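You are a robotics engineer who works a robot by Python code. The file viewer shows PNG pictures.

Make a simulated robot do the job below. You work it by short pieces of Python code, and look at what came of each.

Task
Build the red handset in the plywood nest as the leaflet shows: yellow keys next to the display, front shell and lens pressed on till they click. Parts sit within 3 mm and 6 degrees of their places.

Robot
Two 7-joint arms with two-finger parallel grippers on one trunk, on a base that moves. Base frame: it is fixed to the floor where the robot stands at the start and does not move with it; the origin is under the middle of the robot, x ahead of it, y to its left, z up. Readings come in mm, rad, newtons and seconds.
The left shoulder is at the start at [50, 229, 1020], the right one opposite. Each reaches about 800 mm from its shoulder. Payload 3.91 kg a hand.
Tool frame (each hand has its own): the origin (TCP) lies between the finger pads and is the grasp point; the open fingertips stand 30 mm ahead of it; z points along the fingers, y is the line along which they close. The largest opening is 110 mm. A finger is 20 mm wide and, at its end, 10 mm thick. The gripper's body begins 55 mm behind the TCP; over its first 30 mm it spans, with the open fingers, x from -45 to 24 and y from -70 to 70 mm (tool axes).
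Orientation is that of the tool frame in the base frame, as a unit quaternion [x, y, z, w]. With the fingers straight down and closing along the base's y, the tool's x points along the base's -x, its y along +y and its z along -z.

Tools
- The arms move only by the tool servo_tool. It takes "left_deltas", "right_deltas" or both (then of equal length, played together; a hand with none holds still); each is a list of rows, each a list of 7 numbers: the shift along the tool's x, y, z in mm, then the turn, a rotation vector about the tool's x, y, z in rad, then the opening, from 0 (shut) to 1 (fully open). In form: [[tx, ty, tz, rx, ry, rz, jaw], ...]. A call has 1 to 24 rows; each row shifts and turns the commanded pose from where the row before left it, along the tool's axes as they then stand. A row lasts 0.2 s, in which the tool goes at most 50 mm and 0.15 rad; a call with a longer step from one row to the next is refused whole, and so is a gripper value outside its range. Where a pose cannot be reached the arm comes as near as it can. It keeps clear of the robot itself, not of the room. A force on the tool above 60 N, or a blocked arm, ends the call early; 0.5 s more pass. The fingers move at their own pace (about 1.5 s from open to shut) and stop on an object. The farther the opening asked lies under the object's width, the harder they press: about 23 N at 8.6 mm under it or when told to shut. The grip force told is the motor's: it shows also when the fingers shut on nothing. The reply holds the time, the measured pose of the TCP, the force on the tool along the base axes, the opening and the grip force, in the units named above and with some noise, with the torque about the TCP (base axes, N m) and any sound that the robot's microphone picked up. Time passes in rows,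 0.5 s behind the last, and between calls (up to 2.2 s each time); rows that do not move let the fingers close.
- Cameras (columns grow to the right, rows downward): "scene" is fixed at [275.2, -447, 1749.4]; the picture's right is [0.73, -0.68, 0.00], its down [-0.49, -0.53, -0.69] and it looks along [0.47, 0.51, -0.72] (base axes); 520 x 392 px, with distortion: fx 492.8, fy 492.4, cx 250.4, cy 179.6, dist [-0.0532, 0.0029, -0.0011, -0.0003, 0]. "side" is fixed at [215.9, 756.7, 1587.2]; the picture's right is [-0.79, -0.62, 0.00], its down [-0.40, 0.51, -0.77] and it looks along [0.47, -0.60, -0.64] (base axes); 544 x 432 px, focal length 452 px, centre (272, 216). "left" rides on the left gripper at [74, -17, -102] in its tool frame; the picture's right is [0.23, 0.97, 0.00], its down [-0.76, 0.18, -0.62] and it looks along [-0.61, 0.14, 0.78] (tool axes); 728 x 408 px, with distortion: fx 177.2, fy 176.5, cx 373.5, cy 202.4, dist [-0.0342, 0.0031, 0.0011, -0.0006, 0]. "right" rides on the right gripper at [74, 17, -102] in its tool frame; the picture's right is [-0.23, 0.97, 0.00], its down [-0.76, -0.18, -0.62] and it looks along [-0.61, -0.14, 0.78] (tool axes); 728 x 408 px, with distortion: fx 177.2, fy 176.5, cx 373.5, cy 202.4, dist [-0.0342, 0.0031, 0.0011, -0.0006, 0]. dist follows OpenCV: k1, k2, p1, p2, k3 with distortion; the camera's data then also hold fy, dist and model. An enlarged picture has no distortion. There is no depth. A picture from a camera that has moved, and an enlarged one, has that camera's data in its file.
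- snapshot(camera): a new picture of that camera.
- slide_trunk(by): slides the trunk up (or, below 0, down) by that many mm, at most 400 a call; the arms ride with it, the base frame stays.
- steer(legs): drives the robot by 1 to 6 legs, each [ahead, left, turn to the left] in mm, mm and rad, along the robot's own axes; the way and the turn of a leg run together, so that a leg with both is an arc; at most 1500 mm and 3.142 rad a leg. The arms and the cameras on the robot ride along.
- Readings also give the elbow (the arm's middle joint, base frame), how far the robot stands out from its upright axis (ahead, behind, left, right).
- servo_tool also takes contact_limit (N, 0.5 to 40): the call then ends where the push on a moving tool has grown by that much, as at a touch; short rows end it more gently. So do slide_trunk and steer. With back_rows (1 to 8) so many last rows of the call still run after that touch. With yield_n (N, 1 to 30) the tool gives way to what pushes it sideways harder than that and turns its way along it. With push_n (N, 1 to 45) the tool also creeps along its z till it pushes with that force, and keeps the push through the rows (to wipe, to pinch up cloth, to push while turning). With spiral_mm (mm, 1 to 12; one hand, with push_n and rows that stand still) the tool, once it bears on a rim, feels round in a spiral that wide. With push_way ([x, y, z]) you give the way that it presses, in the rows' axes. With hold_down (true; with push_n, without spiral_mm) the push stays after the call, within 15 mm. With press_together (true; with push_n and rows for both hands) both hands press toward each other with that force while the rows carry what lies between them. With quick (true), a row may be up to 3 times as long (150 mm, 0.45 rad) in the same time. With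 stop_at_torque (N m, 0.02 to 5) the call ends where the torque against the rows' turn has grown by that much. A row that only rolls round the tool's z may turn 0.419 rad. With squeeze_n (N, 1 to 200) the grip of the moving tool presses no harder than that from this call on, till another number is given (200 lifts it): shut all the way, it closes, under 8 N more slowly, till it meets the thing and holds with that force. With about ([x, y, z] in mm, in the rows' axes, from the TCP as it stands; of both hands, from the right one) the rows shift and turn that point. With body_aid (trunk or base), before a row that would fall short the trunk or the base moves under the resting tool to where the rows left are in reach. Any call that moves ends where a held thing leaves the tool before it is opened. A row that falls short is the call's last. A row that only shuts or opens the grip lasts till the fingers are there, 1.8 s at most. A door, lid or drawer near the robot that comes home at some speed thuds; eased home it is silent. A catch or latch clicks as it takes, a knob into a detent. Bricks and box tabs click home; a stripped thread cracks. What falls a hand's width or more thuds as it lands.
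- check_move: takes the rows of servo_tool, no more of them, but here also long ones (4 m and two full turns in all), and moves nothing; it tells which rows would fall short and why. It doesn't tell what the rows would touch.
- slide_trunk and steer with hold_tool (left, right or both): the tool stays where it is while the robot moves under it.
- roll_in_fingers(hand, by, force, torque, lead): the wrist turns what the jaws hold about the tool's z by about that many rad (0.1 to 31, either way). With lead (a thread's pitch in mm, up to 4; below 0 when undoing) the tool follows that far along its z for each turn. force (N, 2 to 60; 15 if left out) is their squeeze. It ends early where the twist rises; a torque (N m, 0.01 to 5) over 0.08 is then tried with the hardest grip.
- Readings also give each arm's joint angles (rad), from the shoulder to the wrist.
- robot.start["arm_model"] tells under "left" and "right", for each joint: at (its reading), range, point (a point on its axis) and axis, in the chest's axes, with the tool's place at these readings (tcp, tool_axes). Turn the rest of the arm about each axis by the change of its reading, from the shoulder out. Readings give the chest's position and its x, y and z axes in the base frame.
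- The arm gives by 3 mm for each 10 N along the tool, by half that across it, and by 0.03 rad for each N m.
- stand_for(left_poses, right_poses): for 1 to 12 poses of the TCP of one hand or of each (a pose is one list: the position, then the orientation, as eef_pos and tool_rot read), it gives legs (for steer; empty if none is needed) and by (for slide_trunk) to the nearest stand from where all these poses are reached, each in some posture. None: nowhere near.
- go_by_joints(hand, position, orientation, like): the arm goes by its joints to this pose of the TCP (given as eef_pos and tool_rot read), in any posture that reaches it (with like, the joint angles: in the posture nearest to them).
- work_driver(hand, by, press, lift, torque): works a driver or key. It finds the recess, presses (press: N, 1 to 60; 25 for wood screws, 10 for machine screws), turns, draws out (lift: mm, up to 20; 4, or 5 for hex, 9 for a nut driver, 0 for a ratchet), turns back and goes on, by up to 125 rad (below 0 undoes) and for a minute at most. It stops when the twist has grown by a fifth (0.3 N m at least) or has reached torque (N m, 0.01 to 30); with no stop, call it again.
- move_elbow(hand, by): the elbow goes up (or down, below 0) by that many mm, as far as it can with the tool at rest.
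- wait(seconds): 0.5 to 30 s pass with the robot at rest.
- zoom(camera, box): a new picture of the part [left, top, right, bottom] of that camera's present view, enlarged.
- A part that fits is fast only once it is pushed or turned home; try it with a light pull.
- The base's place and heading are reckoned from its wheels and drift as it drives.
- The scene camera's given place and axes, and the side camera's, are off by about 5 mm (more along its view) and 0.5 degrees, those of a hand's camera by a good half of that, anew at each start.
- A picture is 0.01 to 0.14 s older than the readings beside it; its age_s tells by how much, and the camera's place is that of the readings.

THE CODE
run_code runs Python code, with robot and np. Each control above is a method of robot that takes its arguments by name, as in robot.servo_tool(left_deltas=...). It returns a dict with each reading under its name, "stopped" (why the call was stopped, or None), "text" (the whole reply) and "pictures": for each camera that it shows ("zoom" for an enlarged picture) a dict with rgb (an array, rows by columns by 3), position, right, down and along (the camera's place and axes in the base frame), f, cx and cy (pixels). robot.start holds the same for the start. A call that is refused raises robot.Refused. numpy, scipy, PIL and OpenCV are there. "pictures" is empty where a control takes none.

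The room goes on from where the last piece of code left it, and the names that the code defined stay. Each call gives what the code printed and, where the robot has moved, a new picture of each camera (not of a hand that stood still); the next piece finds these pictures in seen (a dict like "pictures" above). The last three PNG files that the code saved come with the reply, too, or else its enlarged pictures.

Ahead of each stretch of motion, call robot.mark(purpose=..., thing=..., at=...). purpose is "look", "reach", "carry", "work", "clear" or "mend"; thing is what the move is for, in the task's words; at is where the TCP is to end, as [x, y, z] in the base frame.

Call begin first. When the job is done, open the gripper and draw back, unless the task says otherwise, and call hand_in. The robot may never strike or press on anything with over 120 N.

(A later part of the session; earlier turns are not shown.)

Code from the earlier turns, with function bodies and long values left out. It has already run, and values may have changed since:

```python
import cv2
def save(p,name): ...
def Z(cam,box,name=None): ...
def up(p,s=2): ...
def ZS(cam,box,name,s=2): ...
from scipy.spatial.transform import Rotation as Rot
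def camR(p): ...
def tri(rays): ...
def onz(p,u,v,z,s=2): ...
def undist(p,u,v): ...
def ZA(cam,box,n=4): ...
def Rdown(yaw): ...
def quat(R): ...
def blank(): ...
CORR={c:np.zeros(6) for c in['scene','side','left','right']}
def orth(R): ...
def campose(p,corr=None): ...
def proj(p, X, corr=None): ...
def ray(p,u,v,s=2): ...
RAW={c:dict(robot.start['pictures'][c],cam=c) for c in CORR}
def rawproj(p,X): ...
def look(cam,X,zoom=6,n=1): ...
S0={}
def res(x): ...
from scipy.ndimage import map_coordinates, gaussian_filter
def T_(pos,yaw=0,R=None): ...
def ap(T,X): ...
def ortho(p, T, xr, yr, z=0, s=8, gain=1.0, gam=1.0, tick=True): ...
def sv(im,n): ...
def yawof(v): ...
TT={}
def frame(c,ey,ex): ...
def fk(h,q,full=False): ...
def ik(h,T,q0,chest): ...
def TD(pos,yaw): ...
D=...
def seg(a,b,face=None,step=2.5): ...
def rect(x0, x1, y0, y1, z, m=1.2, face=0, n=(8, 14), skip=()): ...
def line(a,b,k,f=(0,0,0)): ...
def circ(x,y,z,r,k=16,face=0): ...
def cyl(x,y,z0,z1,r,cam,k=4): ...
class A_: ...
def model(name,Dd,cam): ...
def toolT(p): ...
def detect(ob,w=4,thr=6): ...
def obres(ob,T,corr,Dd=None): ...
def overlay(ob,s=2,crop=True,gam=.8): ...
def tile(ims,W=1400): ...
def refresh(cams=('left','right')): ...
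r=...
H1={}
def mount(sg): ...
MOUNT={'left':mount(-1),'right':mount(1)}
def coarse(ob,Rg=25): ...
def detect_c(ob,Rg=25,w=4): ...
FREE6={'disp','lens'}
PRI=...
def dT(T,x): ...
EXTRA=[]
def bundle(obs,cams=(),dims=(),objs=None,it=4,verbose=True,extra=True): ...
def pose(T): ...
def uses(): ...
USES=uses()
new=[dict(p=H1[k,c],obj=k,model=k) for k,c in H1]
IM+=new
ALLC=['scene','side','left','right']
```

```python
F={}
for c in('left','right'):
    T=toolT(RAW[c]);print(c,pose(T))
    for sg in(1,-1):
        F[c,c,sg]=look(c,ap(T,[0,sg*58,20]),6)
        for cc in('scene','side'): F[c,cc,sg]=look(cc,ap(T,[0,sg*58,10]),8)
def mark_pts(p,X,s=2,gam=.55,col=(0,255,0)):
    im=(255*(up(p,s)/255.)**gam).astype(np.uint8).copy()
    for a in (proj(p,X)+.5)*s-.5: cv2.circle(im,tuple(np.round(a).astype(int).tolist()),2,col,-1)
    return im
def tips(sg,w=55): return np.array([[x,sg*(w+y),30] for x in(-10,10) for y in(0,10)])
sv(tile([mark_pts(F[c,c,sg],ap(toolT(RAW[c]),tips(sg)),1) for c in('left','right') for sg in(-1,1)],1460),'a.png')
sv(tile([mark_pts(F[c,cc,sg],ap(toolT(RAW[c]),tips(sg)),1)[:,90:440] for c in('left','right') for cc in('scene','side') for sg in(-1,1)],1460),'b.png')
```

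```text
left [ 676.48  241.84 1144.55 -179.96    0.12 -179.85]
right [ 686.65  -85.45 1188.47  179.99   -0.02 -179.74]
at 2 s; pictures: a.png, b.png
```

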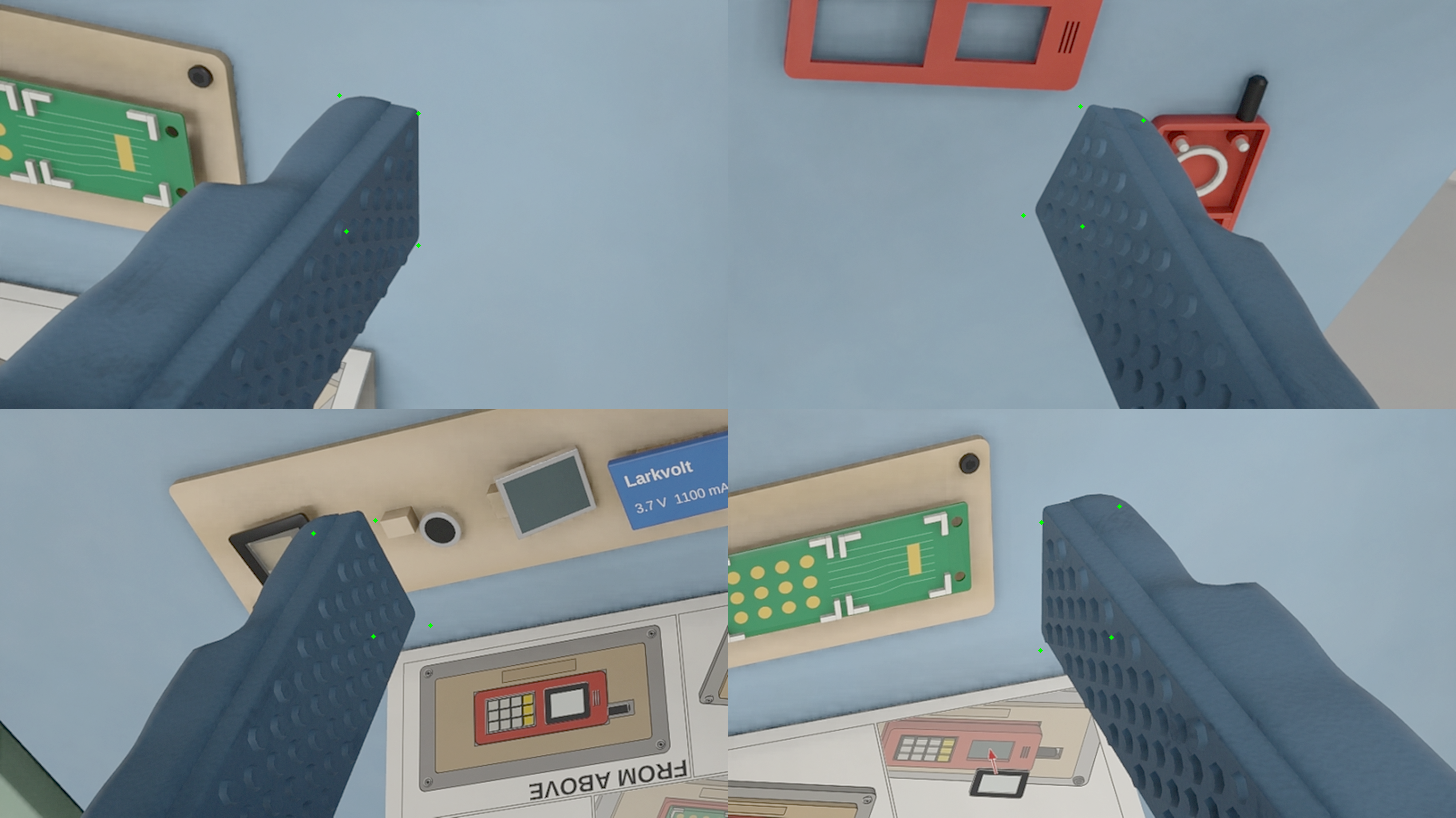

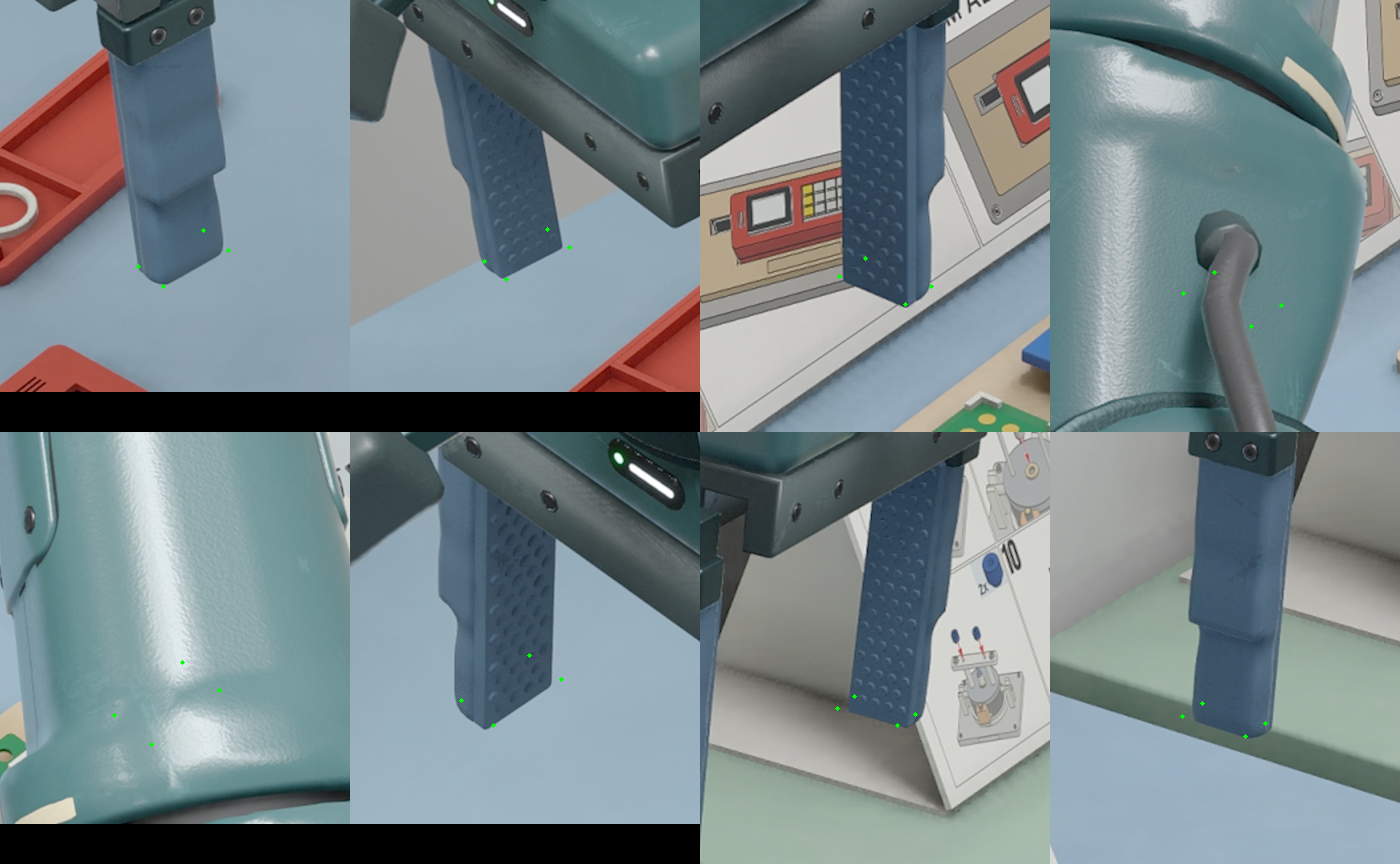

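```python
FO=[('left','left',-1,1,419,110),('left','left',-1,-1,419,238),('left','left',1,1,362,104),('left','left',1,-1,306,210),
('right','right',-1,1,362,101),('right','right',-1,-1,416,205),('right','right',1,1,315,98),('right','right',1,-1,314,227),
('left','scene',1,1,243,279),('left','scene',1,-1,303,247),('left','side',-1,-1,233,283),('left','side',-1,1,296,307),
('right','scene',1,1,226,298),('right','scene',1,-1,291,253),('right','side',-1,-1,238,280),('right','side',-1,1,298,296)]
TF={c:toolT(RAW[c]) for c in('left','right')}
def fres(TT,CORR): return np.concatenate([(proj(F[h,c,sg],ap(TF[h],[sx*9.8,sg*55.1,30]),CORR)-[u,v])/2.5 for h,c,sg,sx,u,v in FO])
EXTRA[:]=[fres]
bundle(IM,cams=ALLC,dims=list(D),it=3);print(fres(TT,CORR)*2.5)
from scipy.spatial.transform import Slerp
CMD={c:toolT(RAW[c]) for c in('left','right')};JAW={'left':1.,'right':1.};LOG=[]
def interp(A,B,t):
    rv=Rot.from_matrix(A[:3,:3].T@B[:3,:3]).as_rotvec();return T_(A[:3,3]+(B[:3,3]-A[:3,3])*t,R=A[:3,:3]@Rot.from_rotvec(rv*t).as_matrix())
def plan(h,way,v=40,w=.14,n=None,rnd=12,start=None):
    # way: list of (T, opening mm or None); corners are rounded, speed eased at both ends
    A=CMD[h] if start is None else start;j0=JAW[h];Ts=[A];Js=[j0];S=[0]
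    for B,op in way:
        j1=j0 if op is None else op/110
        L=max(np.linalg.norm(B[:3,3]-A[:3,3])/v,Rot.from_matrix(A[:3,:3].T@B[:3,:3]).magnitude()/w,1e-3);m=max(2,int(L*40))
        for i in range(1,m+1): Ts.append(interp(A,B,i/m));Js.append(j0+(j1-j0)*i/m);S.append(S[-1]+L/m)
        A=B;j0=j1
    Pp=np.array([t[:3,3] for t in Ts]);S=np.array(S)
    if rnd and len(way)>1:
        k=min(len(Pp)-1,4*rnd);Pp=gaussian_filter(np.vstack([2*Pp[0]-Pp[k:0:-1],Pp,2*Pp[-1]-Pp[-2:-k-2:-1]]),(k/4,0),truncate=3.9)[k:-k]
    if n is None: n=int(np.ceil(S[-1]))+(1 if S[-1]>1.2 else 0)
    sp=np.ones(n)
    if n>2: sp[0]=.6;sp[-1]=.45
    out=[]
    for s_ in np.cumsum(sp)/sp.sum()*S[-1]:
        i=min(max(np.searchsorted(S,s_),1),len(S)-1);t=(s_-S[i-1])/(S[i]-S[i-1]);T=interp(Ts[i-1],Ts[i],t);T[:3,3]=Pp[i-1]+(Pp[i]-Pp[i-1])*t;out.append((T,Js[i-1]+(Js[i]-Js[i-1])*t))
    out[-1]=(way[-1][0],Js[-1]);return out
def rows(h,pl):
    A=CMD[h];o=[]
    for B,j in pl:
        d=np.linalg.inv(A)@B;o.append([float(x) for x in np.r_[d[:3,3],Rot.from_matrix(d[:3,:3]).as_rotvec(),np.clip(j,0,1)]]);A=B
    return o
ACT={c:CMD[c].copy() for c in CMD}
def report(r,hands):
    global LAST;LAST=r;LOG.append({k:v for k,v in r.items() if k!='pictures'})
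    refresh(hands)
    for h in hands:
        ACT[h]=toolT(RAW[h]);e=np.r_[ACT[h][:3,3]-CMD[h][:3,3],np.degrees(Rot.from_matrix(ACT[h][:3,:3]@CMD[h][:3,:3].T).as_rotvec())]
        print(h,'at',ACT[h][:3,3],'read',r[h+'_eef_pos'],'err',e,'F',r[h+'_ft_force'],'M',r[h+'_torque'],'grip',r[h+'_grip_width'],r[h+'_finger_force'])
    known=('time_s','left_','right_','trunk travel','robot x','stands out','chest')
    ex=[l for l in r['text'].split('\n') if not l.startswith(known) or 'mean' in l]
    if ex or r['stopped']: print('  >>',r['stopped'],ex)
def go(pls,**kw):
    r=robot.servo_tool(**{h+'_deltas':rows(h,pl) for h,pl in pls.items()},**kw)
    for h,pl in pls.items(): CMD[h]=pl[-1][0].copy();JAW[h]=pl[-1][1]
    report(r,list(pls));return r
def chk(pls): print(robot.check_move(**{h+'_deltas':rows(h,pl) for h,pl in pls.items()})['text'])
# grasp frames in the part's axes: tips 'deep' mm under the part's top
def G(h,deep,y=0,x=0): return T_([x,y,30-deep],R=Rdown(np.radians(-90 if h=='left' else 90)))
def Up(T,dz): T=T.copy();T[2,3]+=dz;return T
Tg=TT['back']@G('left',3.5);print(pose(Tg))
pl=plan('left',[(TD([765,385,1060],277),90),(Up(Tg,40),68)],w=.148);print(len(pl));chk({'left':pl})
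blank()
```

```text
scene [ 3.6  -4.3   1.89] [ 0.57 -0.34 -0.44] sd [0.88 0.83 0.71] [0.05 0.05 0.05]
side [1.27 1.79 5.63] [ 0.11 -0.33 -0.15] sd [0.93 0.78 0.79] [0.05 0.05 0.05]
left [-0.57  2.04  2.97] [ 0.28  0.26 -0.22] sd [0.19 0.24 0.27] [0.06 0.04 0.04]
right [-1.33  0.21  0.75] [-0.3  -0.15 -0.27] sd [0.2  0.24 0.28] [0.06 0.05 0.04]
back [841.97 512.22 856.47   0.     0.   104.22] sd [0.56 0.43 0.49] [0.08] rms [0.08 0.06 0.13]
batt [ 837.98 -146.14  869.4     0.      0.      2.78] sd [0.41 0.3  0.43] [0.09] rms [0.1  0.11 0.04 0.11]
board [829.8  -30.39 865.72   0.     0.     0.99] sd [0.36 0.24 0.39] [0.07] rms [0.12 0.11 0.12 0.08]
disp [ 831.3  -210.59  867.23  -25.62   -0.94   -0.95] sd [0.44 0.33 0.43] [0.14 0.28 0.19] rms [0.05 0.09 0.1  0.08]
front [768.57 364.09 858.11   0.     0.    10.72] sd [0.41 0.3  0.41] [0.07] rms [0.06 0.06 0.05 0.06]
key [587.57 468.09 858.18   0.     0.    71.05] sd [0.44 0.36 0.49] [0.1] rms [0.09 0.02 0.05]
lens [ 833.76 -344.88  868.97    0.07   -0.23    6.13] sd [0.53 0.43 0.47] [0.16 0.26 0.18] rms [0.16 0.13 0.24]
nest [678.79  21.93 861.72   0.     0.     0.97] sd [0.32 0.18 0.36] [0.06] rms [0.04 0.11 0.07 0.07]
spk [ 842.39 -270.54  859.71    0.      0.    -20.93] sd [0.49 0.38 0.46] [37.06] rms [0.07 0.19]
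[ 1.98 -4.43  1.59 -0.62 -1.    0.02 -2.61  1.15  1.79 -2.89  3.   -1.24 -0.84  1.51 -1.71  1.17 -2.15 -0.97  0.01 -0.46  0.89 -4.33  2.23 -0.51
 -0.14 -0.96  2.24 -1.03 -1.36 -3.04 -1.53 -1.78]
[841.97 512.22 882.97 180.     0.    14.22]
24
every row is in reach
at 2 s; pictures: scene, side, a.png
```

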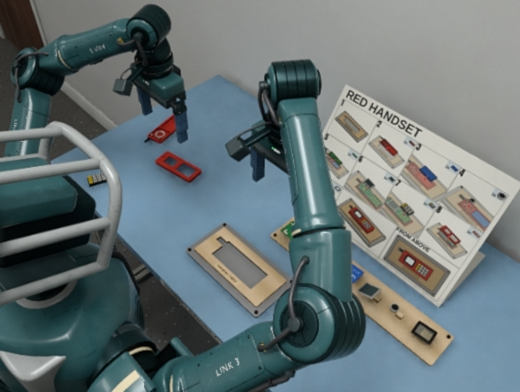

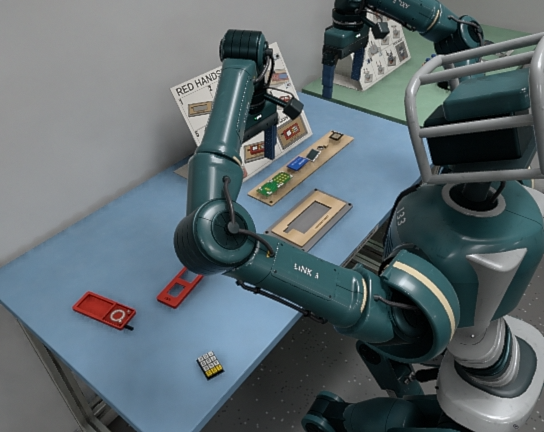

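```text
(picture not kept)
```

```python
robot.mark(purpose='reach',thing='back shell',at=Tg[:3,3].tolist())
r=go({'left':pl})
def gmask(p,wid):
    T=toolT(p);H,W=p['rgb'].shape[:2];m=np.zeros((H,W),np.uint8)
    bx=[((-10.8,10.8),(sg*(wid/2-.5),sg*(wid/2+11.5)),(0,30.6)) for sg in(1,-1)]+[((-11.5,11.5),(sg*(wid/2-.8),sg*(wid/2+18)),(-60,6)) for sg in(1,-1)]+[((-45,26),(-78,78),(-70,-53))]
    for b in bx:
        c=np.array([[x,y,z] for x in b[0] for y in b[1] for z in b[2]]);uv=np.clip(proj(p,ap(T,c)),-3e4,3e4)
        cv2.fillConvexPoly(m,cv2.convexHull(np.round(uv).astype(np.int32)),1)
    return cv2.dilate(m,np.ones((7,7),np.uint8))>0
GW={'left':110,'right':110}
def hlook(h,X,zoom):
    p=look(h,X,zoom);GW[h]=LAST[h+'_grip_width'];p['mask']=gmask(p,GW[h]);return p
p=hlook('left',ap(TT['back'],[[0,-62,0],[0,62,0]]),3)
ob=dict(p=p,obj='back',model='back');print(detect_c(ob))
p2=hlook('left',TT['front'][:3,3],3.5);ob2=dict(p=p2,obj='front',model='front');print(detect_c(ob2))
sv(tile([overlay(ob),overlay(ob2)]),'a.png')
```

```text
left at [842.19 511.32 922.39] read [841.4, 510.8, 921.6] err [ 0.22 -0.9  -0.57 -0.02  0.24 -0.16] F [0.0, -0.4, 0.2] M [0.03, -0.02, 0.02] grip 67.9 0.1
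  >> None ["left joints allow a turn about the tool's z of: [3.316, -2.618]"]
[-23. -14.]
[ 24. -25.]
at 8 s; pictures: scene, left, side, a.png
```

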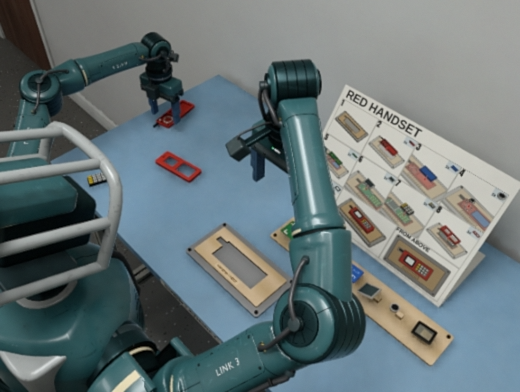

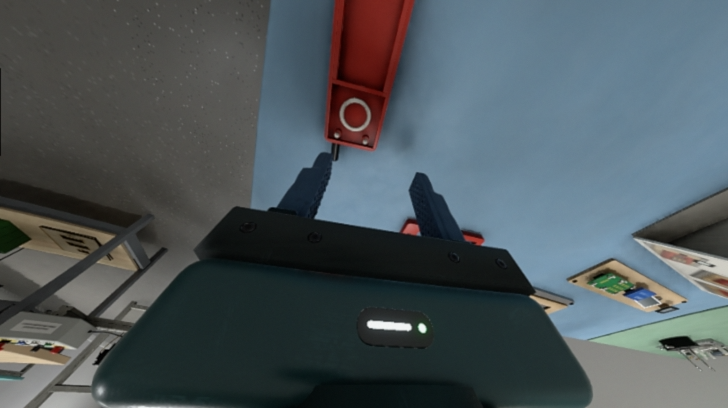

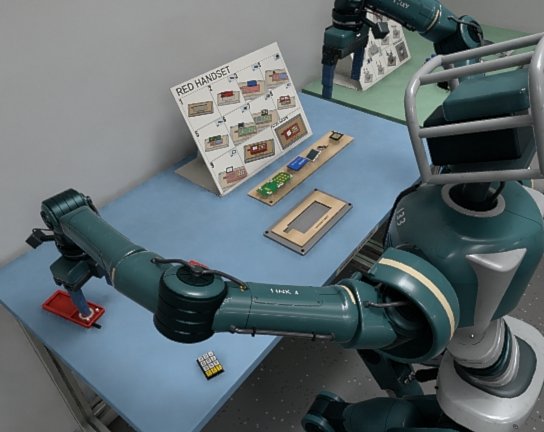

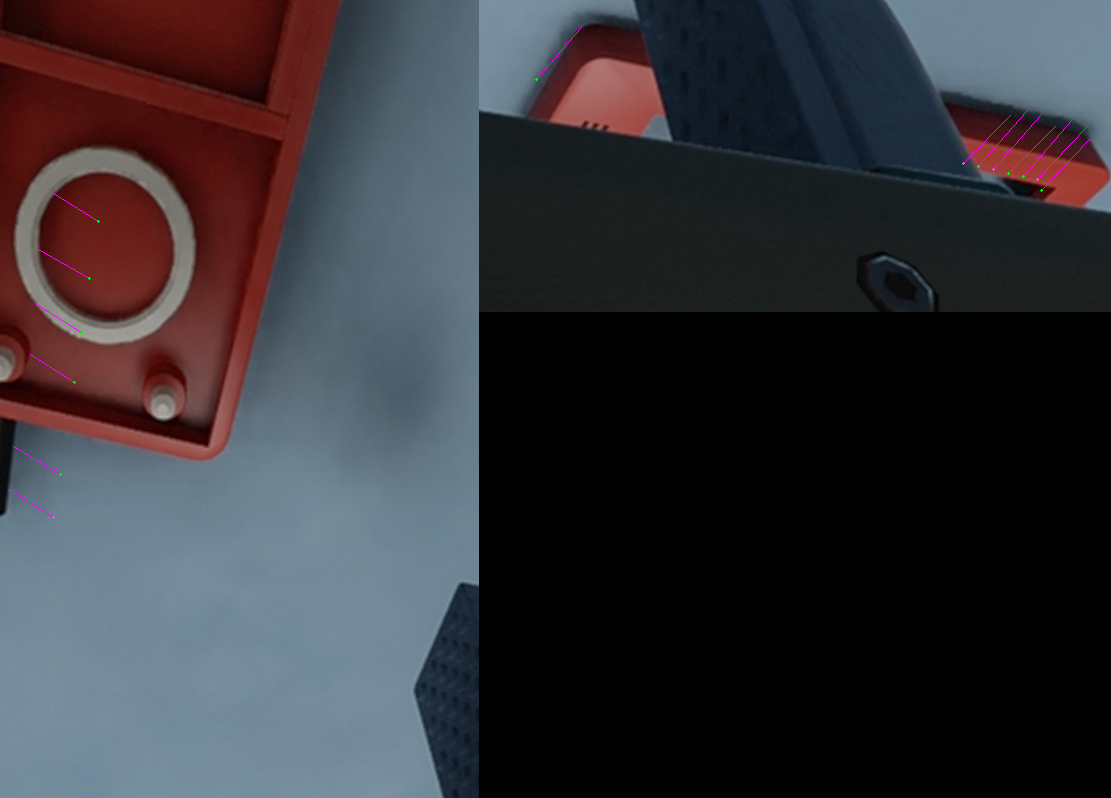

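```python
pa=ZS('side',[30,275,120,347],'b.png');pa['cam']='side'
pb=ZS('scene',[130,85,216,150],'c.png');pb['cam']='scene'
p=ZA('left',[220,0,520,168],1);p['mask']=gmask(p,68);sv(up(p,1),'a.png')
def rawray(p,u,v):
    K=np.array([[p['f'],0,p['cx']],[0,p.get('fy',p['f']),p['cy']],[0,0,1]])
    n=cv2.undistortPoints(np.array([[[u+.5,v+.5]]],float),K,np.array(p.get('dist',np.zeros(5)),float))[0,0]
    o,R=campose(p);d=R@np.array([n[0],n[1],1]);return o,d/np.linalg.norm(d)
def rawz(c,u,v,z):
    o,d=rawray(RAW[c],u,v);return o+d*(z-o[2])/d[2]
rc=rawz('left',355,115,853.6);p1=rawz('left',337,136,861);p2=rawz('left',366,141,861);print(rc,p1,p2,yawof((p1+p2)/2-rc), ap(TT['back'],[0,33.8,-2.8]))
```

```text
[867.28 542.42 853.6 ] [845.21 549.78 861.  ] [853.19 524.38 861.  ] -253.54152724489398 [809.2  503.91 853.67]
at 8 s; pictures: b.png, c.png, a.png
```

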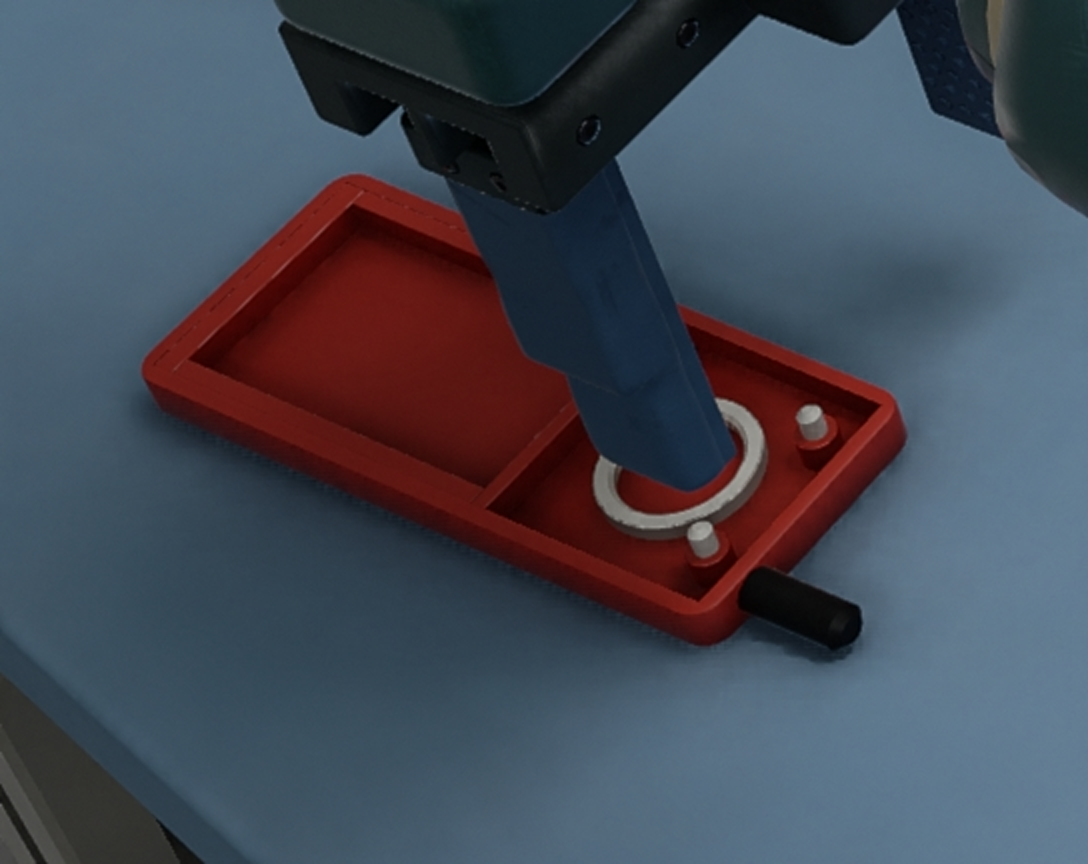

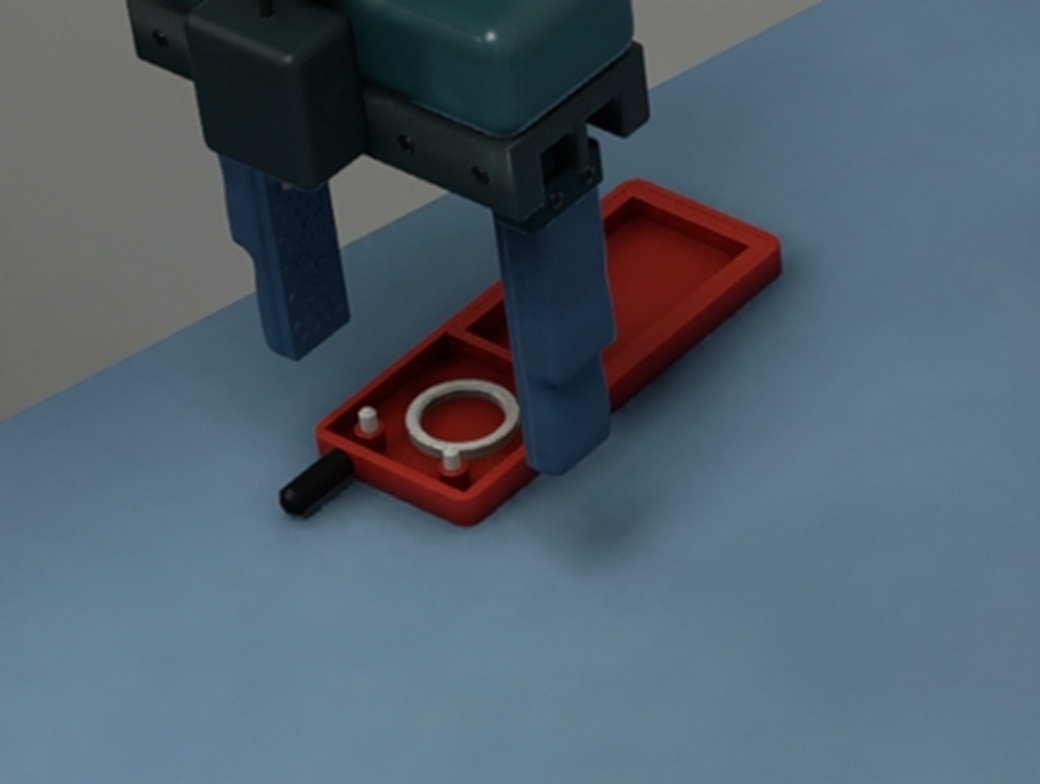

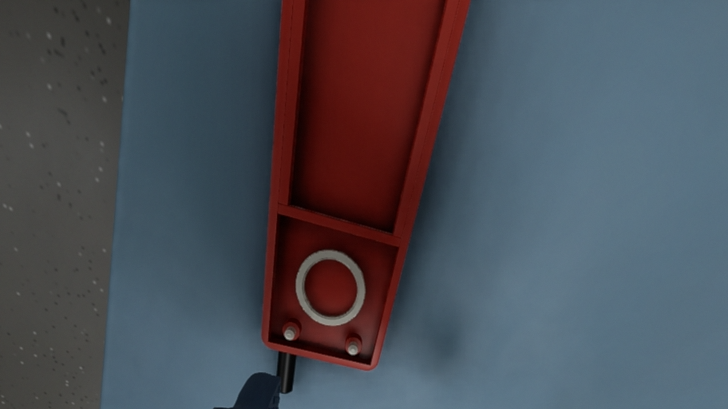

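```python
for o in IM:
    if o['obj']=='back': o['obj']='back0'
TT['back0']=TT['back'].copy()
TT['back']=T_([867.28,542.42,856.47],107)@T_([0,-33.8,0])
def addmask(p,hands=('left','right')):
    H,W=p['rgb'].shape[:2];m=np.zeros((H,W),np.uint8)
    for h in hands:
        T=ACT[h];wid=LAST[h+'_grip_width']
        bx=[((-10.8,10.8),(sg*(wid/2-.5),sg*(wid/2+11.5)),(0,30.6)) for sg in(1,-1)]+[((-11.5,11.5),(sg*(wid/2-.8),sg*(wid/2+18)),(-60,6)) for sg in(1,-1)]+[((-45,26),(-78,78),(-70,-53))]
        if p['cam']!=h: bx+=[((-50,30),(-80,80),(-130,-53)),((-45,45),(-45,45),(-240,-100)),((55,100),(-45,45),(-140,-85))]
        for b in bx:
            c=ap(T,np.array([[x,y,z] for x in b[0] for y in b[1] for z in b[2]]));o,R=campose(p)
            if ((c-o)@R)[:,2].min()<5: continue
            cv2.fillConvexPoly(m,cv2.convexHull(np.round(np.clip(proj(p,c),-3e4,3e4)).astype(np.int32)),1)
    p['mask']=cv2.dilate(m,np.ones((5,5),np.uint8))>0;return p
def obs(cam,obj,mod=None,zoom=6,at=(0,0,0),Rg=12,p=None,w=3,**kw):
    if p is None: p=addmask(look(cam,ap(TT[obj],at),zoom))
    ob=dict(p=p,obj=obj,model=mod or obj,**kw)
    if Rg: ob['off']=detect_c(ob,Rg,w)
    else: detect(ob,w)
    return ob
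new=[obs('left','back',zoom=2.6,at=(0,5,0)),obs('left','back',zoom=5,at=(0,35,0),Rg=20),obs('scene','back'),obs('side','back')]
print([o['off'] for o in new])
for i in range(2):
    bundle(new,verbose=i==1)
    for o in new: detect(o,5)
# left camera alone, fixed cameras alone
T0=TT['back'].copy();bundle(new[:2]);bundle(new[2:]);TT['back']=T0
sv(tile([overlay(o,1) for o in new]),'a.png')
for y in(0,15,25):
    Tg=TT['back']@G('left',3.5,y);chk({'left':plan('left',[(Up(Tg,25),68),(Tg,68)])})
```

```text
[array([-1.,  1.]), array([-1.,  1.]), array([-5.,  3.]), array([12.,  4.])]
back [899.56 551.59 856.34   0.     0.   105.65] sd [0.04 0.08 0.08] [0.12] rms [0.55 0.34 1.53 1.46]
back [899.99 550.93 857.34   0.     0.   104.3 ] sd [0.05 0.04 0.17] [0.06] rms [0.19 0.17]
back [900.4  550.15 857.14   0.     0.   104.08] sd [0.13 0.11 0.07] [0.14] rms [1.63 0.85]
every row is in reach
every row is in reach
every row is in reach
at 8 s; pictures: scene, side, a.png
```

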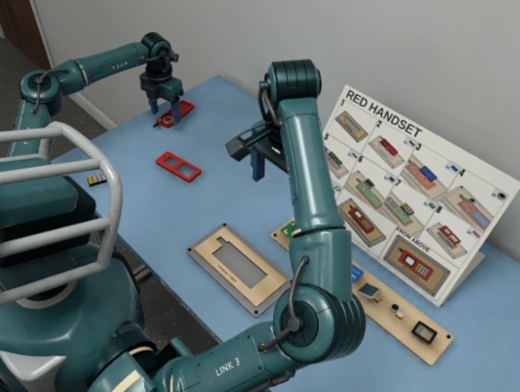

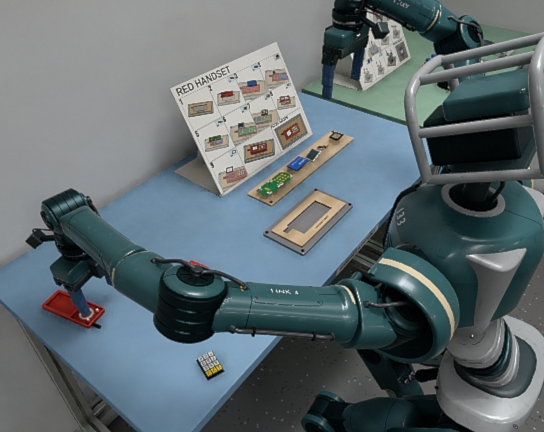

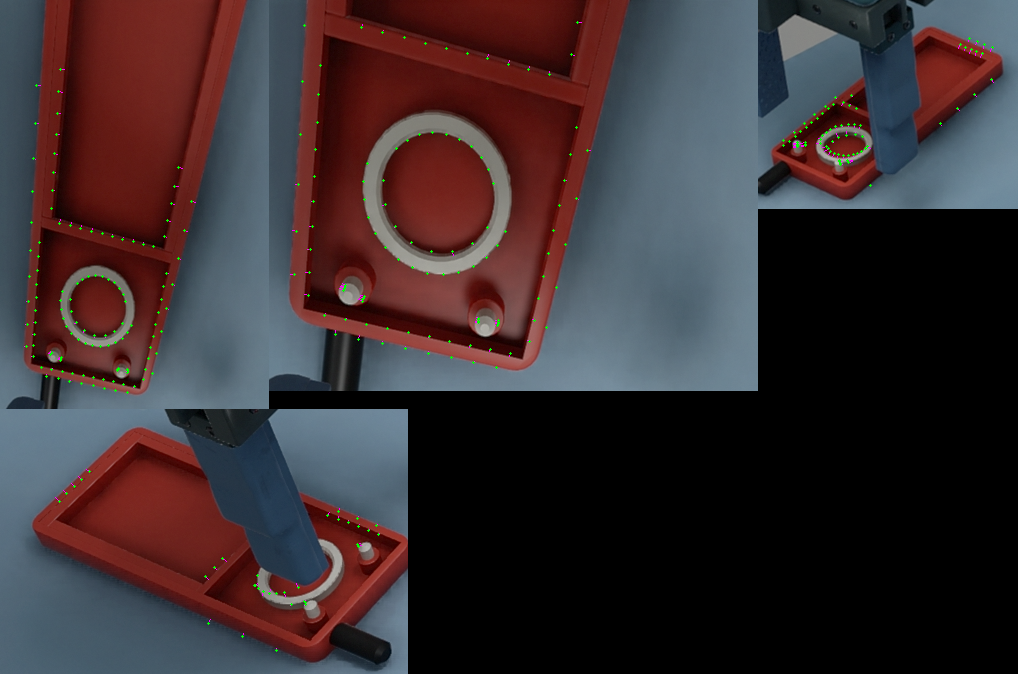

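```python
def fit(new,ws=(5,3,2.5),verbose=True,**kw):
    for i,w in enumerate(ws):
        bundle(new,verbose=False,it=5,**kw)
        for o in new: detect(o,max(w,w*.2/o['mmpx']))
    bundle(new,verbose=verbose,it=4,**kw)
TT['back']=T_([900,550.8,856.6],104.2)
for o in new: print(detect_c(o,8),end='')
fit(new)
T0=TT['back'].copy();fit(new[:2]);TT['back']=T0.copy();fit(new[2:]);TT['back']=T0.copy()
TT['back1']=TT['back'].copy()
for o in new:o['obj']='back1'
IM+=new
EXTRA.append(lambda TT,CORR: np.array([(TT['back0'][2,3]-TT['back1'][2,3])/.05]))
bundle(IM,cams=ALLC,dims=list(D),it=3)
TT['back']=TT['back1'].copy()
sv(tile([overlay(o,1) for o in new]),'a.png')
```

```text
[0. 1.][-1.  1.][-4.  3.][7. 8.]back [899.8  550.67 856.44   0.     0.   104.05] sd [0.03 0.03 0.06] [0.05] rms [0.23 0.15 0.12 0.14]
back [900.03 550.83 857.54   0.     0.   104.17] sd [0.05 0.03 0.16] [0.05] rms [0.17 0.13]
back [899.38 549.83 857.13   0.     0.   104.04] sd [0.09 0.04 0.05] [0.06] rms [0.07 0.05]
scene [ 3.93 -5.09  1.56] [ 0.53 -0.36 -0.42] sd [0.59 0.61 0.56] [0.03 0.03 0.04]
side [1.3  0.71 4.5 ] [ 0.04 -0.34 -0.19] sd [0.74 0.71 0.39] [0.04 0.04 0.03]
left [-0.5   2.04  3.11] [ 0.29  0.29 -0.22] sd [0.17 0.23 0.22] [0.05 0.03 0.03]
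right [-1.31  0.15  0.97] [-0.29 -0.13 -0.27] sd [0.18 0.22 0.27] [0.05 0.03 0.03]
back0 [842.23 512.88 855.9    0.     0.   104.24] sd [0.17 0.11 0.35] [0.07] rms [0.18 0.1  0.11]
back1 [899.89 550.66 856.05   0.     0.   104.14] sd [0.16 0.13 0.36] [0.06] rms [0.13 0.05 0.18 0.41]
batt [ 838.18 -146.03  868.84    0.      0.      2.78] sd [0.33 0.22 0.31] [0.08] rms [0.11 0.11 0.04 0.11]
board [829.96 -30.22 865.22   0.     0.     1.  ] sd [0.26 0.16 0.27] [0.06] rms [0.12 0.1  0.12 0.09]
disp [ 831.53 -210.53  866.66  -25.6    -0.9    -0.95] sd [0.37 0.24 0.3 ] [0.14 0.27 0.18] rms [0.05 0.09 0.09 0.08]
front [768.61 364.52 857.7    0.     0.    10.73] sd [0.13 0.1  0.27] [0.06] rms [0.07 0.06 0.05 0.06]
key [587.35 468.48 858.12   0.     0.    71.07] sd [0.18 0.15 0.39] [0.1] rms [0.09 0.04 0.06]
lens [ 834.08 -344.98  868.27    0.07   -0.17    6.12] sd [0.45 0.31 0.34] [0.15 0.25 0.17] rms [0.15 0.13 0.18]
nest [678.82  22.11 861.38   0.     0.     0.98] sd [0.23 0.16 0.23] [0.05] rms [0.04 0.12 0.07 0.07]
spk [ 842.66 -270.53  859.06    0.      0.    -25.78] sd [0.41 0.28 0.33] [36.24] rms [0.06 0.19]
at 8 s; pictures: a.png
```

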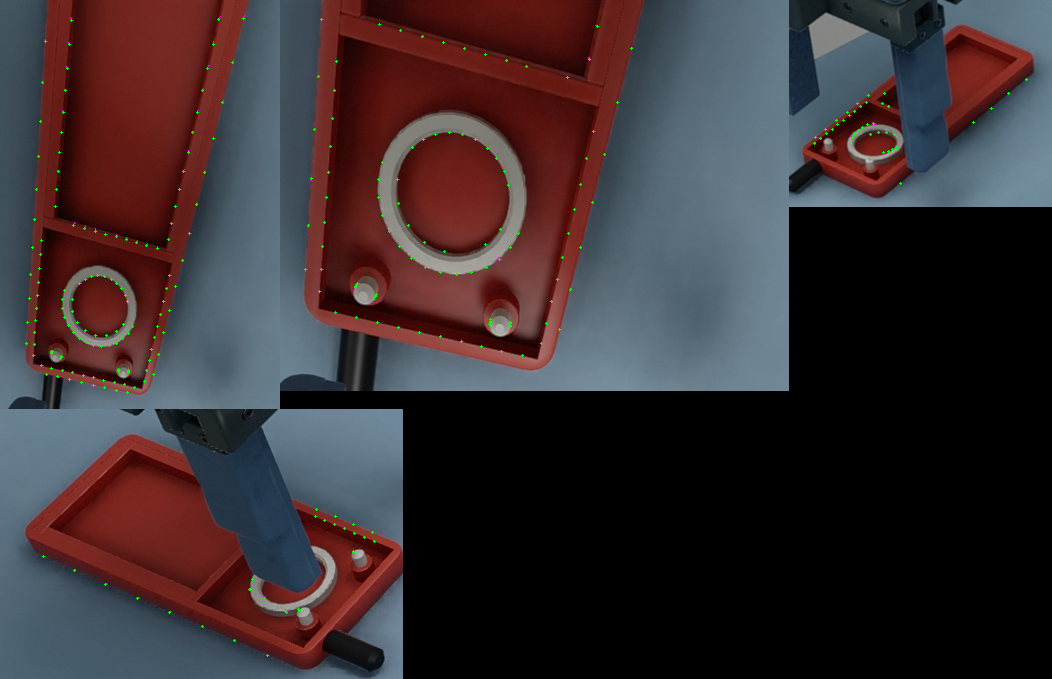

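```python
def aim(h,T,k=1.):
    e=ACT[h][:3,3]-CMD[h][:3,3];rv=Rot.from_matrix(ACT[h][:3,:3]@CMD[h][:3,:3].T).as_rotvec()
    return T_(T[:3,3]-k*e,R=Rot.from_rotvec(-k*rv).as_matrix()@T[:3,:3])
def rel(h,obj,Gd):
    # actual tool pose against the wanted one, in the part's axes
    A=np.linalg.inv(TT[obj])@ACT[h];return np.r_[A[:3,3]-Gd[:3,3],np.degrees(Rot.from_matrix(A[:3,:3]@Gd[:3,:3].T).as_rotvec())]
Gd=G('left',4.2,10);Tg=TT['back']@Gd
robot.mark(purpose='reach',thing='back shell',at=Tg[:3,3].tolist())
Tc=aim('left',Tg,.7)
r=go({'left':plan('left',[(Up(Tc,28),68),(Tc,68)],v=18,rnd=8)})
print(rel('left','back',Gd))
T0=TT['back'].copy()
new=[obs('left','back',zoom=2.6,at=(0,-5,0)),obs('left','back',zoom=5,at=(0,35,0))]
print([o['off'] for o in new]);fit(new);print(pose(T0));print(rel('left','back',Gd))
sv(tile([overlay(o,1,False) for o in new],1460),'a.png')
```

```text
left at [888.16 548.47 881.46] read [889.9, 550.4, 882.2] err [-1.88 -0.38 -0.78  0.27  0.11  0.22] F [0.3, 0.2, 0.7] M [-0.04, 0.02, 0.04] grip 67.9 0.1
  >> None ["left joints allow a turn about the tool's z of: [2.967, -2.967]"]
[ 0.74  1.91 -0.38 -0.12 -0.26  0.33]
[array([0., 4.]), array([-1.,  8.])]
back [897.91 549.75 855.71   0.     0.   104.05] sd [0.09 0.06 0.14] [0.05] rms [0.15 0.12]
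[899.89 550.66 856.05   0.     0.   104.14]
[ 1.12 -0.23 -0.05 -0.12 -0.26  0.42]
at 9 s; pictures: scene, left, side, a.png
```

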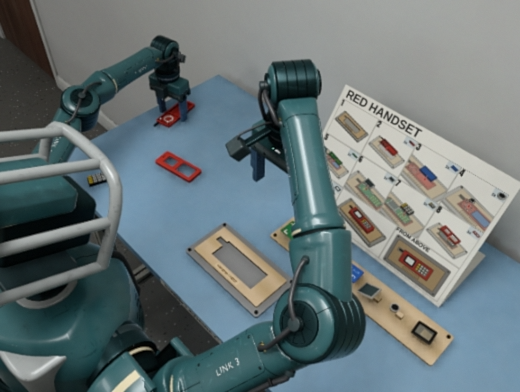

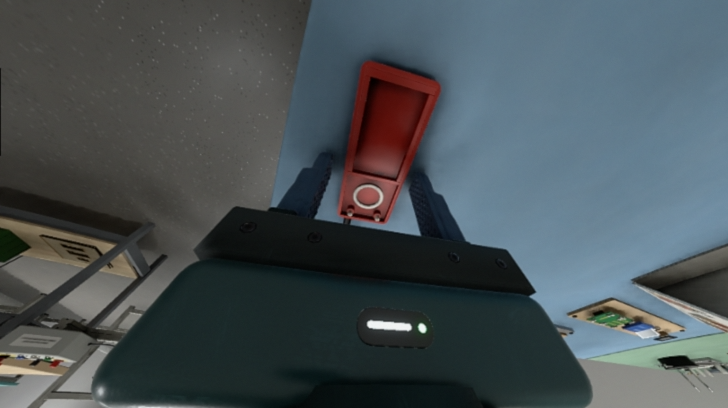

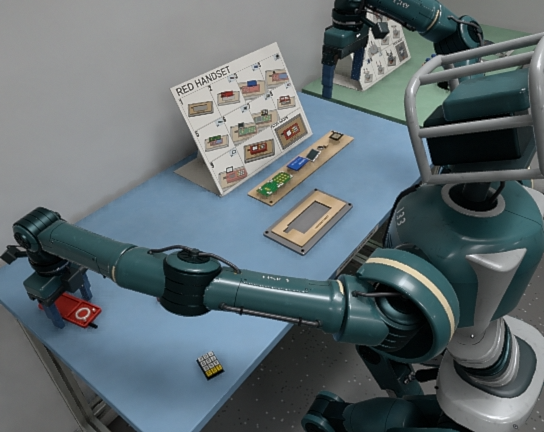

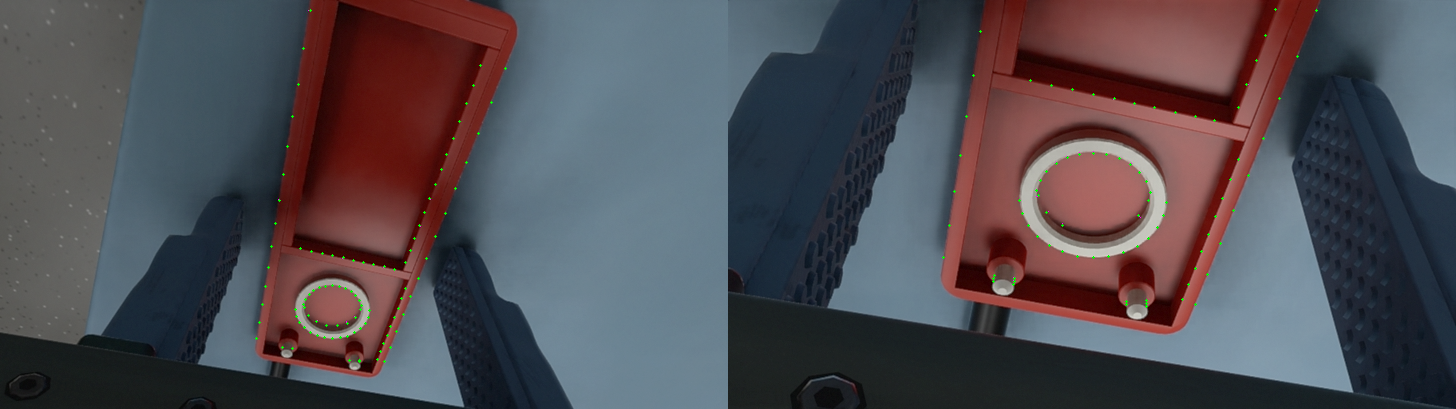

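```python
print(RAW['left']['position'],seen['left']['position'],r['pictures'].keys(),[p['position'] for p in r['pictures'].values()])
refresh();print(RAW['left']['position'],pose(toolT(RAW['left'])),pose(CMD['left']),pose(toolT(RAW['right'])))
Th=TT['back'].copy();TT['back']=T0.copy()
n2=[obs('scene','back',p=look('scene',TT['back'][:3,3]),Rg=0),obs('side','back',p=look('side',TT['back'][:3,3]),Rg=0)];fit(n2,ws=(2.5,2))
for L in LOG: print(L['left_joint angles'],L['chest position'],L['left_tool_rot'],L['right_eef_pos'],L['right_tool_rot'],L['right_joint angles'],L['chest axes'])
sv(tile([mark_pts(o['p'],ap(CMD['left'],np.vstack([tips(1,34),tips(-1,34)])),1) for o in n2]),'a.png')
```

```text
[955.4 583.2 984. ] [955.4 583.2 984. ] dict_keys([]) []
[955.4 583.2 984. ] [ 888.16  548.47  881.46 -179.74   -0.12   14.47] [890.04 548.85 882.25 179.97  -0.16  14.26] [ 686.78  -85.44 1188.69  179.98    0.   -179.75]
back [899.52 550.89 857.36   0.     0.   103.97] sd [0.07 0.06 0.06] [0.09] rms [0.13 0.21]
[2.072, 0.848, -2.192, 1.051, -1.175, 1.545, 0.335] [298.7, 69.5, 1020.1] [0.992, 0.123, -0.003, 0.0] [685.3, -83.6, 1189.2] [-0.001, 1.0, 0.0, 0.0] [2.485, 0.518, -1.723, 1.372, -0.822, 2.011, -2.178] [[1.0, 0.0032, 0.0001], [-0.0032, 1.0, 0.0], [-0.0001, 0.0, 1.0]]
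[1.815, 0.648, -2.136, 0.515, -1.119, 1.541, 0.056] [298.6, 69.5, 1020.1] [0.992, 0.126, 0.0, -0.003] [685.3, -83.6, 1189.2] [-0.001, 1.0, 0.0, 0.0] [2.485, 0.518, -1.723, 1.372, -0.822, 2.011, -2.178] [[1.0, 0.0032, 0.0001], [-0.0032, 1.0, 0.0], [-0.0001, 0.0, 1.0]]
at 9 s; pictures: a.png
```

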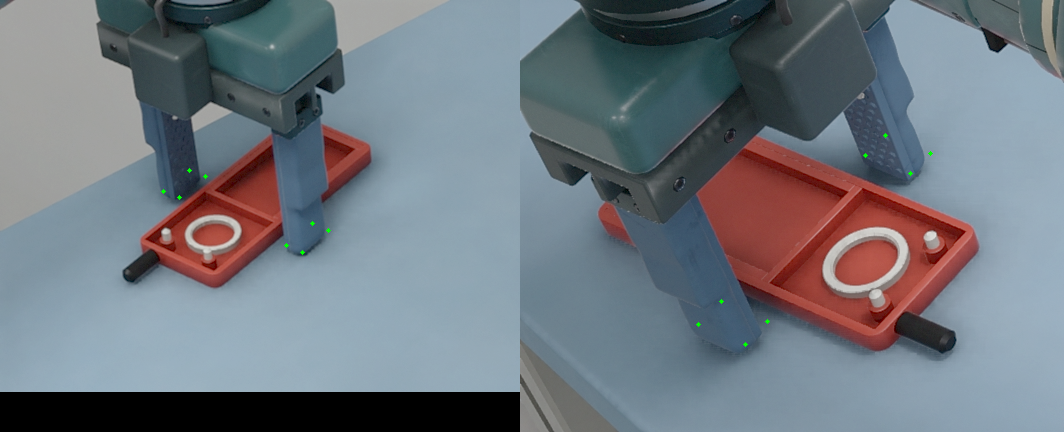

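```python
Q={c:look(c,ap(CMD['left'],[0,0,25]),9) for c in('scene','side')}
TT['back']=T0.copy()
for n,c in zip('ab',Q):
    im=overlay(dict(p=Q[c],obj='back',model='back'),2,False,.55)
    for a in (proj(Q[c],ap(ACT['left'],np.vstack([tips(1,34),tips(-1,34)])))+.5)*2-.5: cv2.circle(im,tuple(np.round(a).astype(int).tolist()),2,(255,255,0),-1)
    sv(im,n+'.png')
```

```text
at 9 s; pictures: a.png, b.png
```

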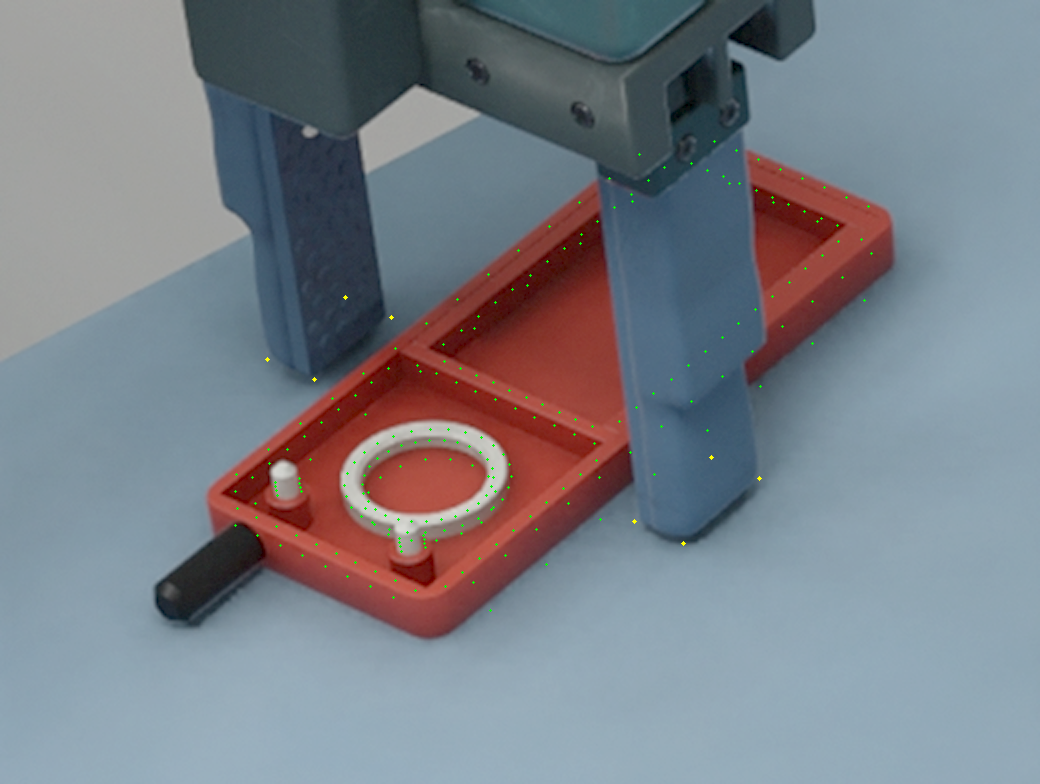

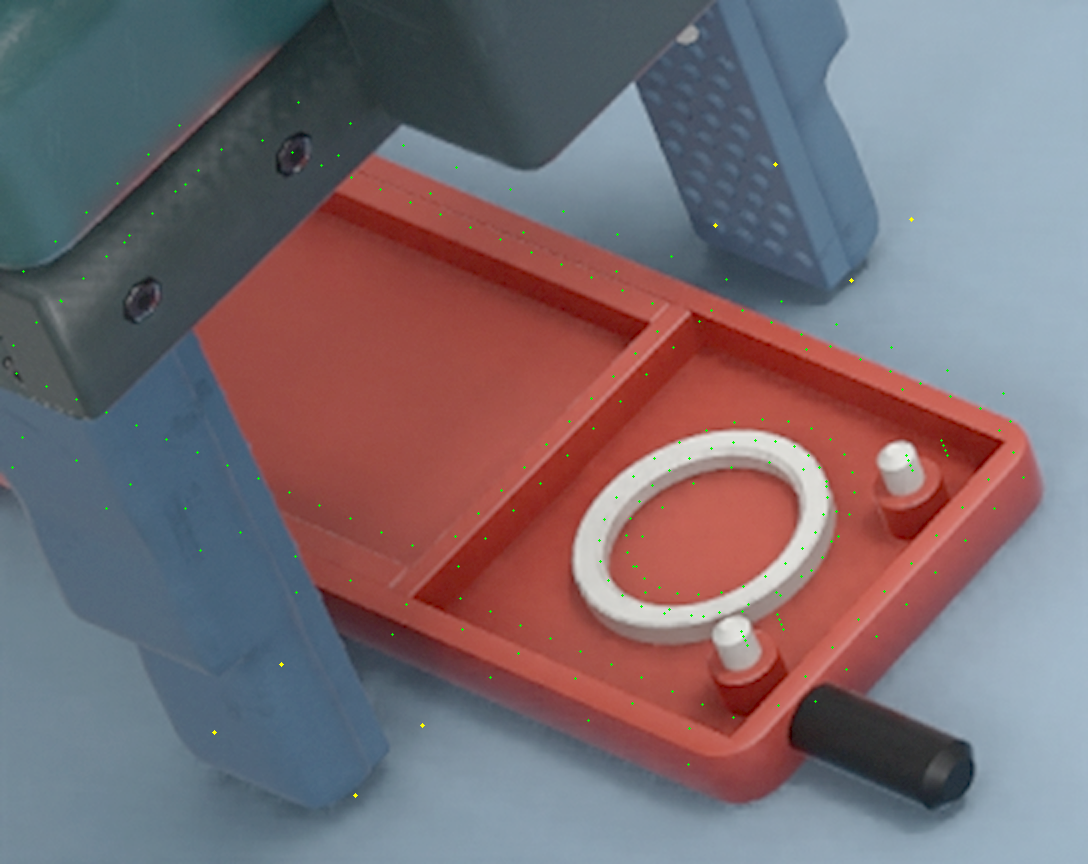

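```python
np.set_printoptions(precision=4)
for c in('scene','side'):
    for p in[S0['back',c],[o for o in IM if o['obj']=='back1' and o['p']['cam']==c][0]['p'],Q[c]]:
        print(c,p['position'],p['right'],p['along'],p['f'],p['cx'],p['cy'])
np.set_printoptions(precision=2)
for c in('scene','side'):
    for k in['nest','key','board','lens']:
        for z in(6,9):
            o=obs(c,k,p=look(c,TT[k][:3,3],z),Rg=15);print(c,k,z,o['off'],end='; ')
    print()
blank()
```

```text
scene [ 275.2 -447.  1749.4] [ 0.7305 -0.683   0.    ] [ 0.4729  0.5058 -0.7215] 2926.0 759.8 506.5
scene [ 275.2 -447.  1749.4] [ 0.7305 -0.683   0.    ] [ 0.4729  0.5058 -0.7215] 2929.0 706.7 601.8
scene [ 275.2 -447.  1749.4] [ 0.7305 -0.683   0.    ] [ 0.4729  0.5058 -0.7215] 4357.4 937.4 777.5
side [ 215.9  756.7 1587.2] [-0.787 -0.617  0.   ] [ 0.4726 -0.6028 -0.6428] 2700.3 1243.4 -363.9
side [ 215.9  756.7 1587.2] [-0.787 -0.617  0.   ] [ 0.4726 -0.6028 -0.6428] 2700.3 1482.5 -328.0
side [ 215.9  756.7 1587.2] [-0.787 -0.617  0.   ] [ 0.4726 -0.6028 -0.6428] 4065.3 2054.0 -612.0
scene nest 6 [0. 0.]; scene nest 9 [ 0. -1.]; scene key 6 [-5. -2.]; scene key 9 [-1. -5.]; scene board 6 [-1.  2.]; scene board 9 [0. 0.]; scene lens 6 [0. 0.]; scene lens 9 [0. 0.]; 
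side nest 6 [0. 0.]; side nest 9 [0. 0.]; side key 6 [0. 0.]; side key 9 [0. 0.]; side board 6 [0. 0.]; side board 9 [0. 0.]; side lens 6 [0. 0.]; side lens 9 [-1.  0.];
at 9 s; pictures: a.png
```

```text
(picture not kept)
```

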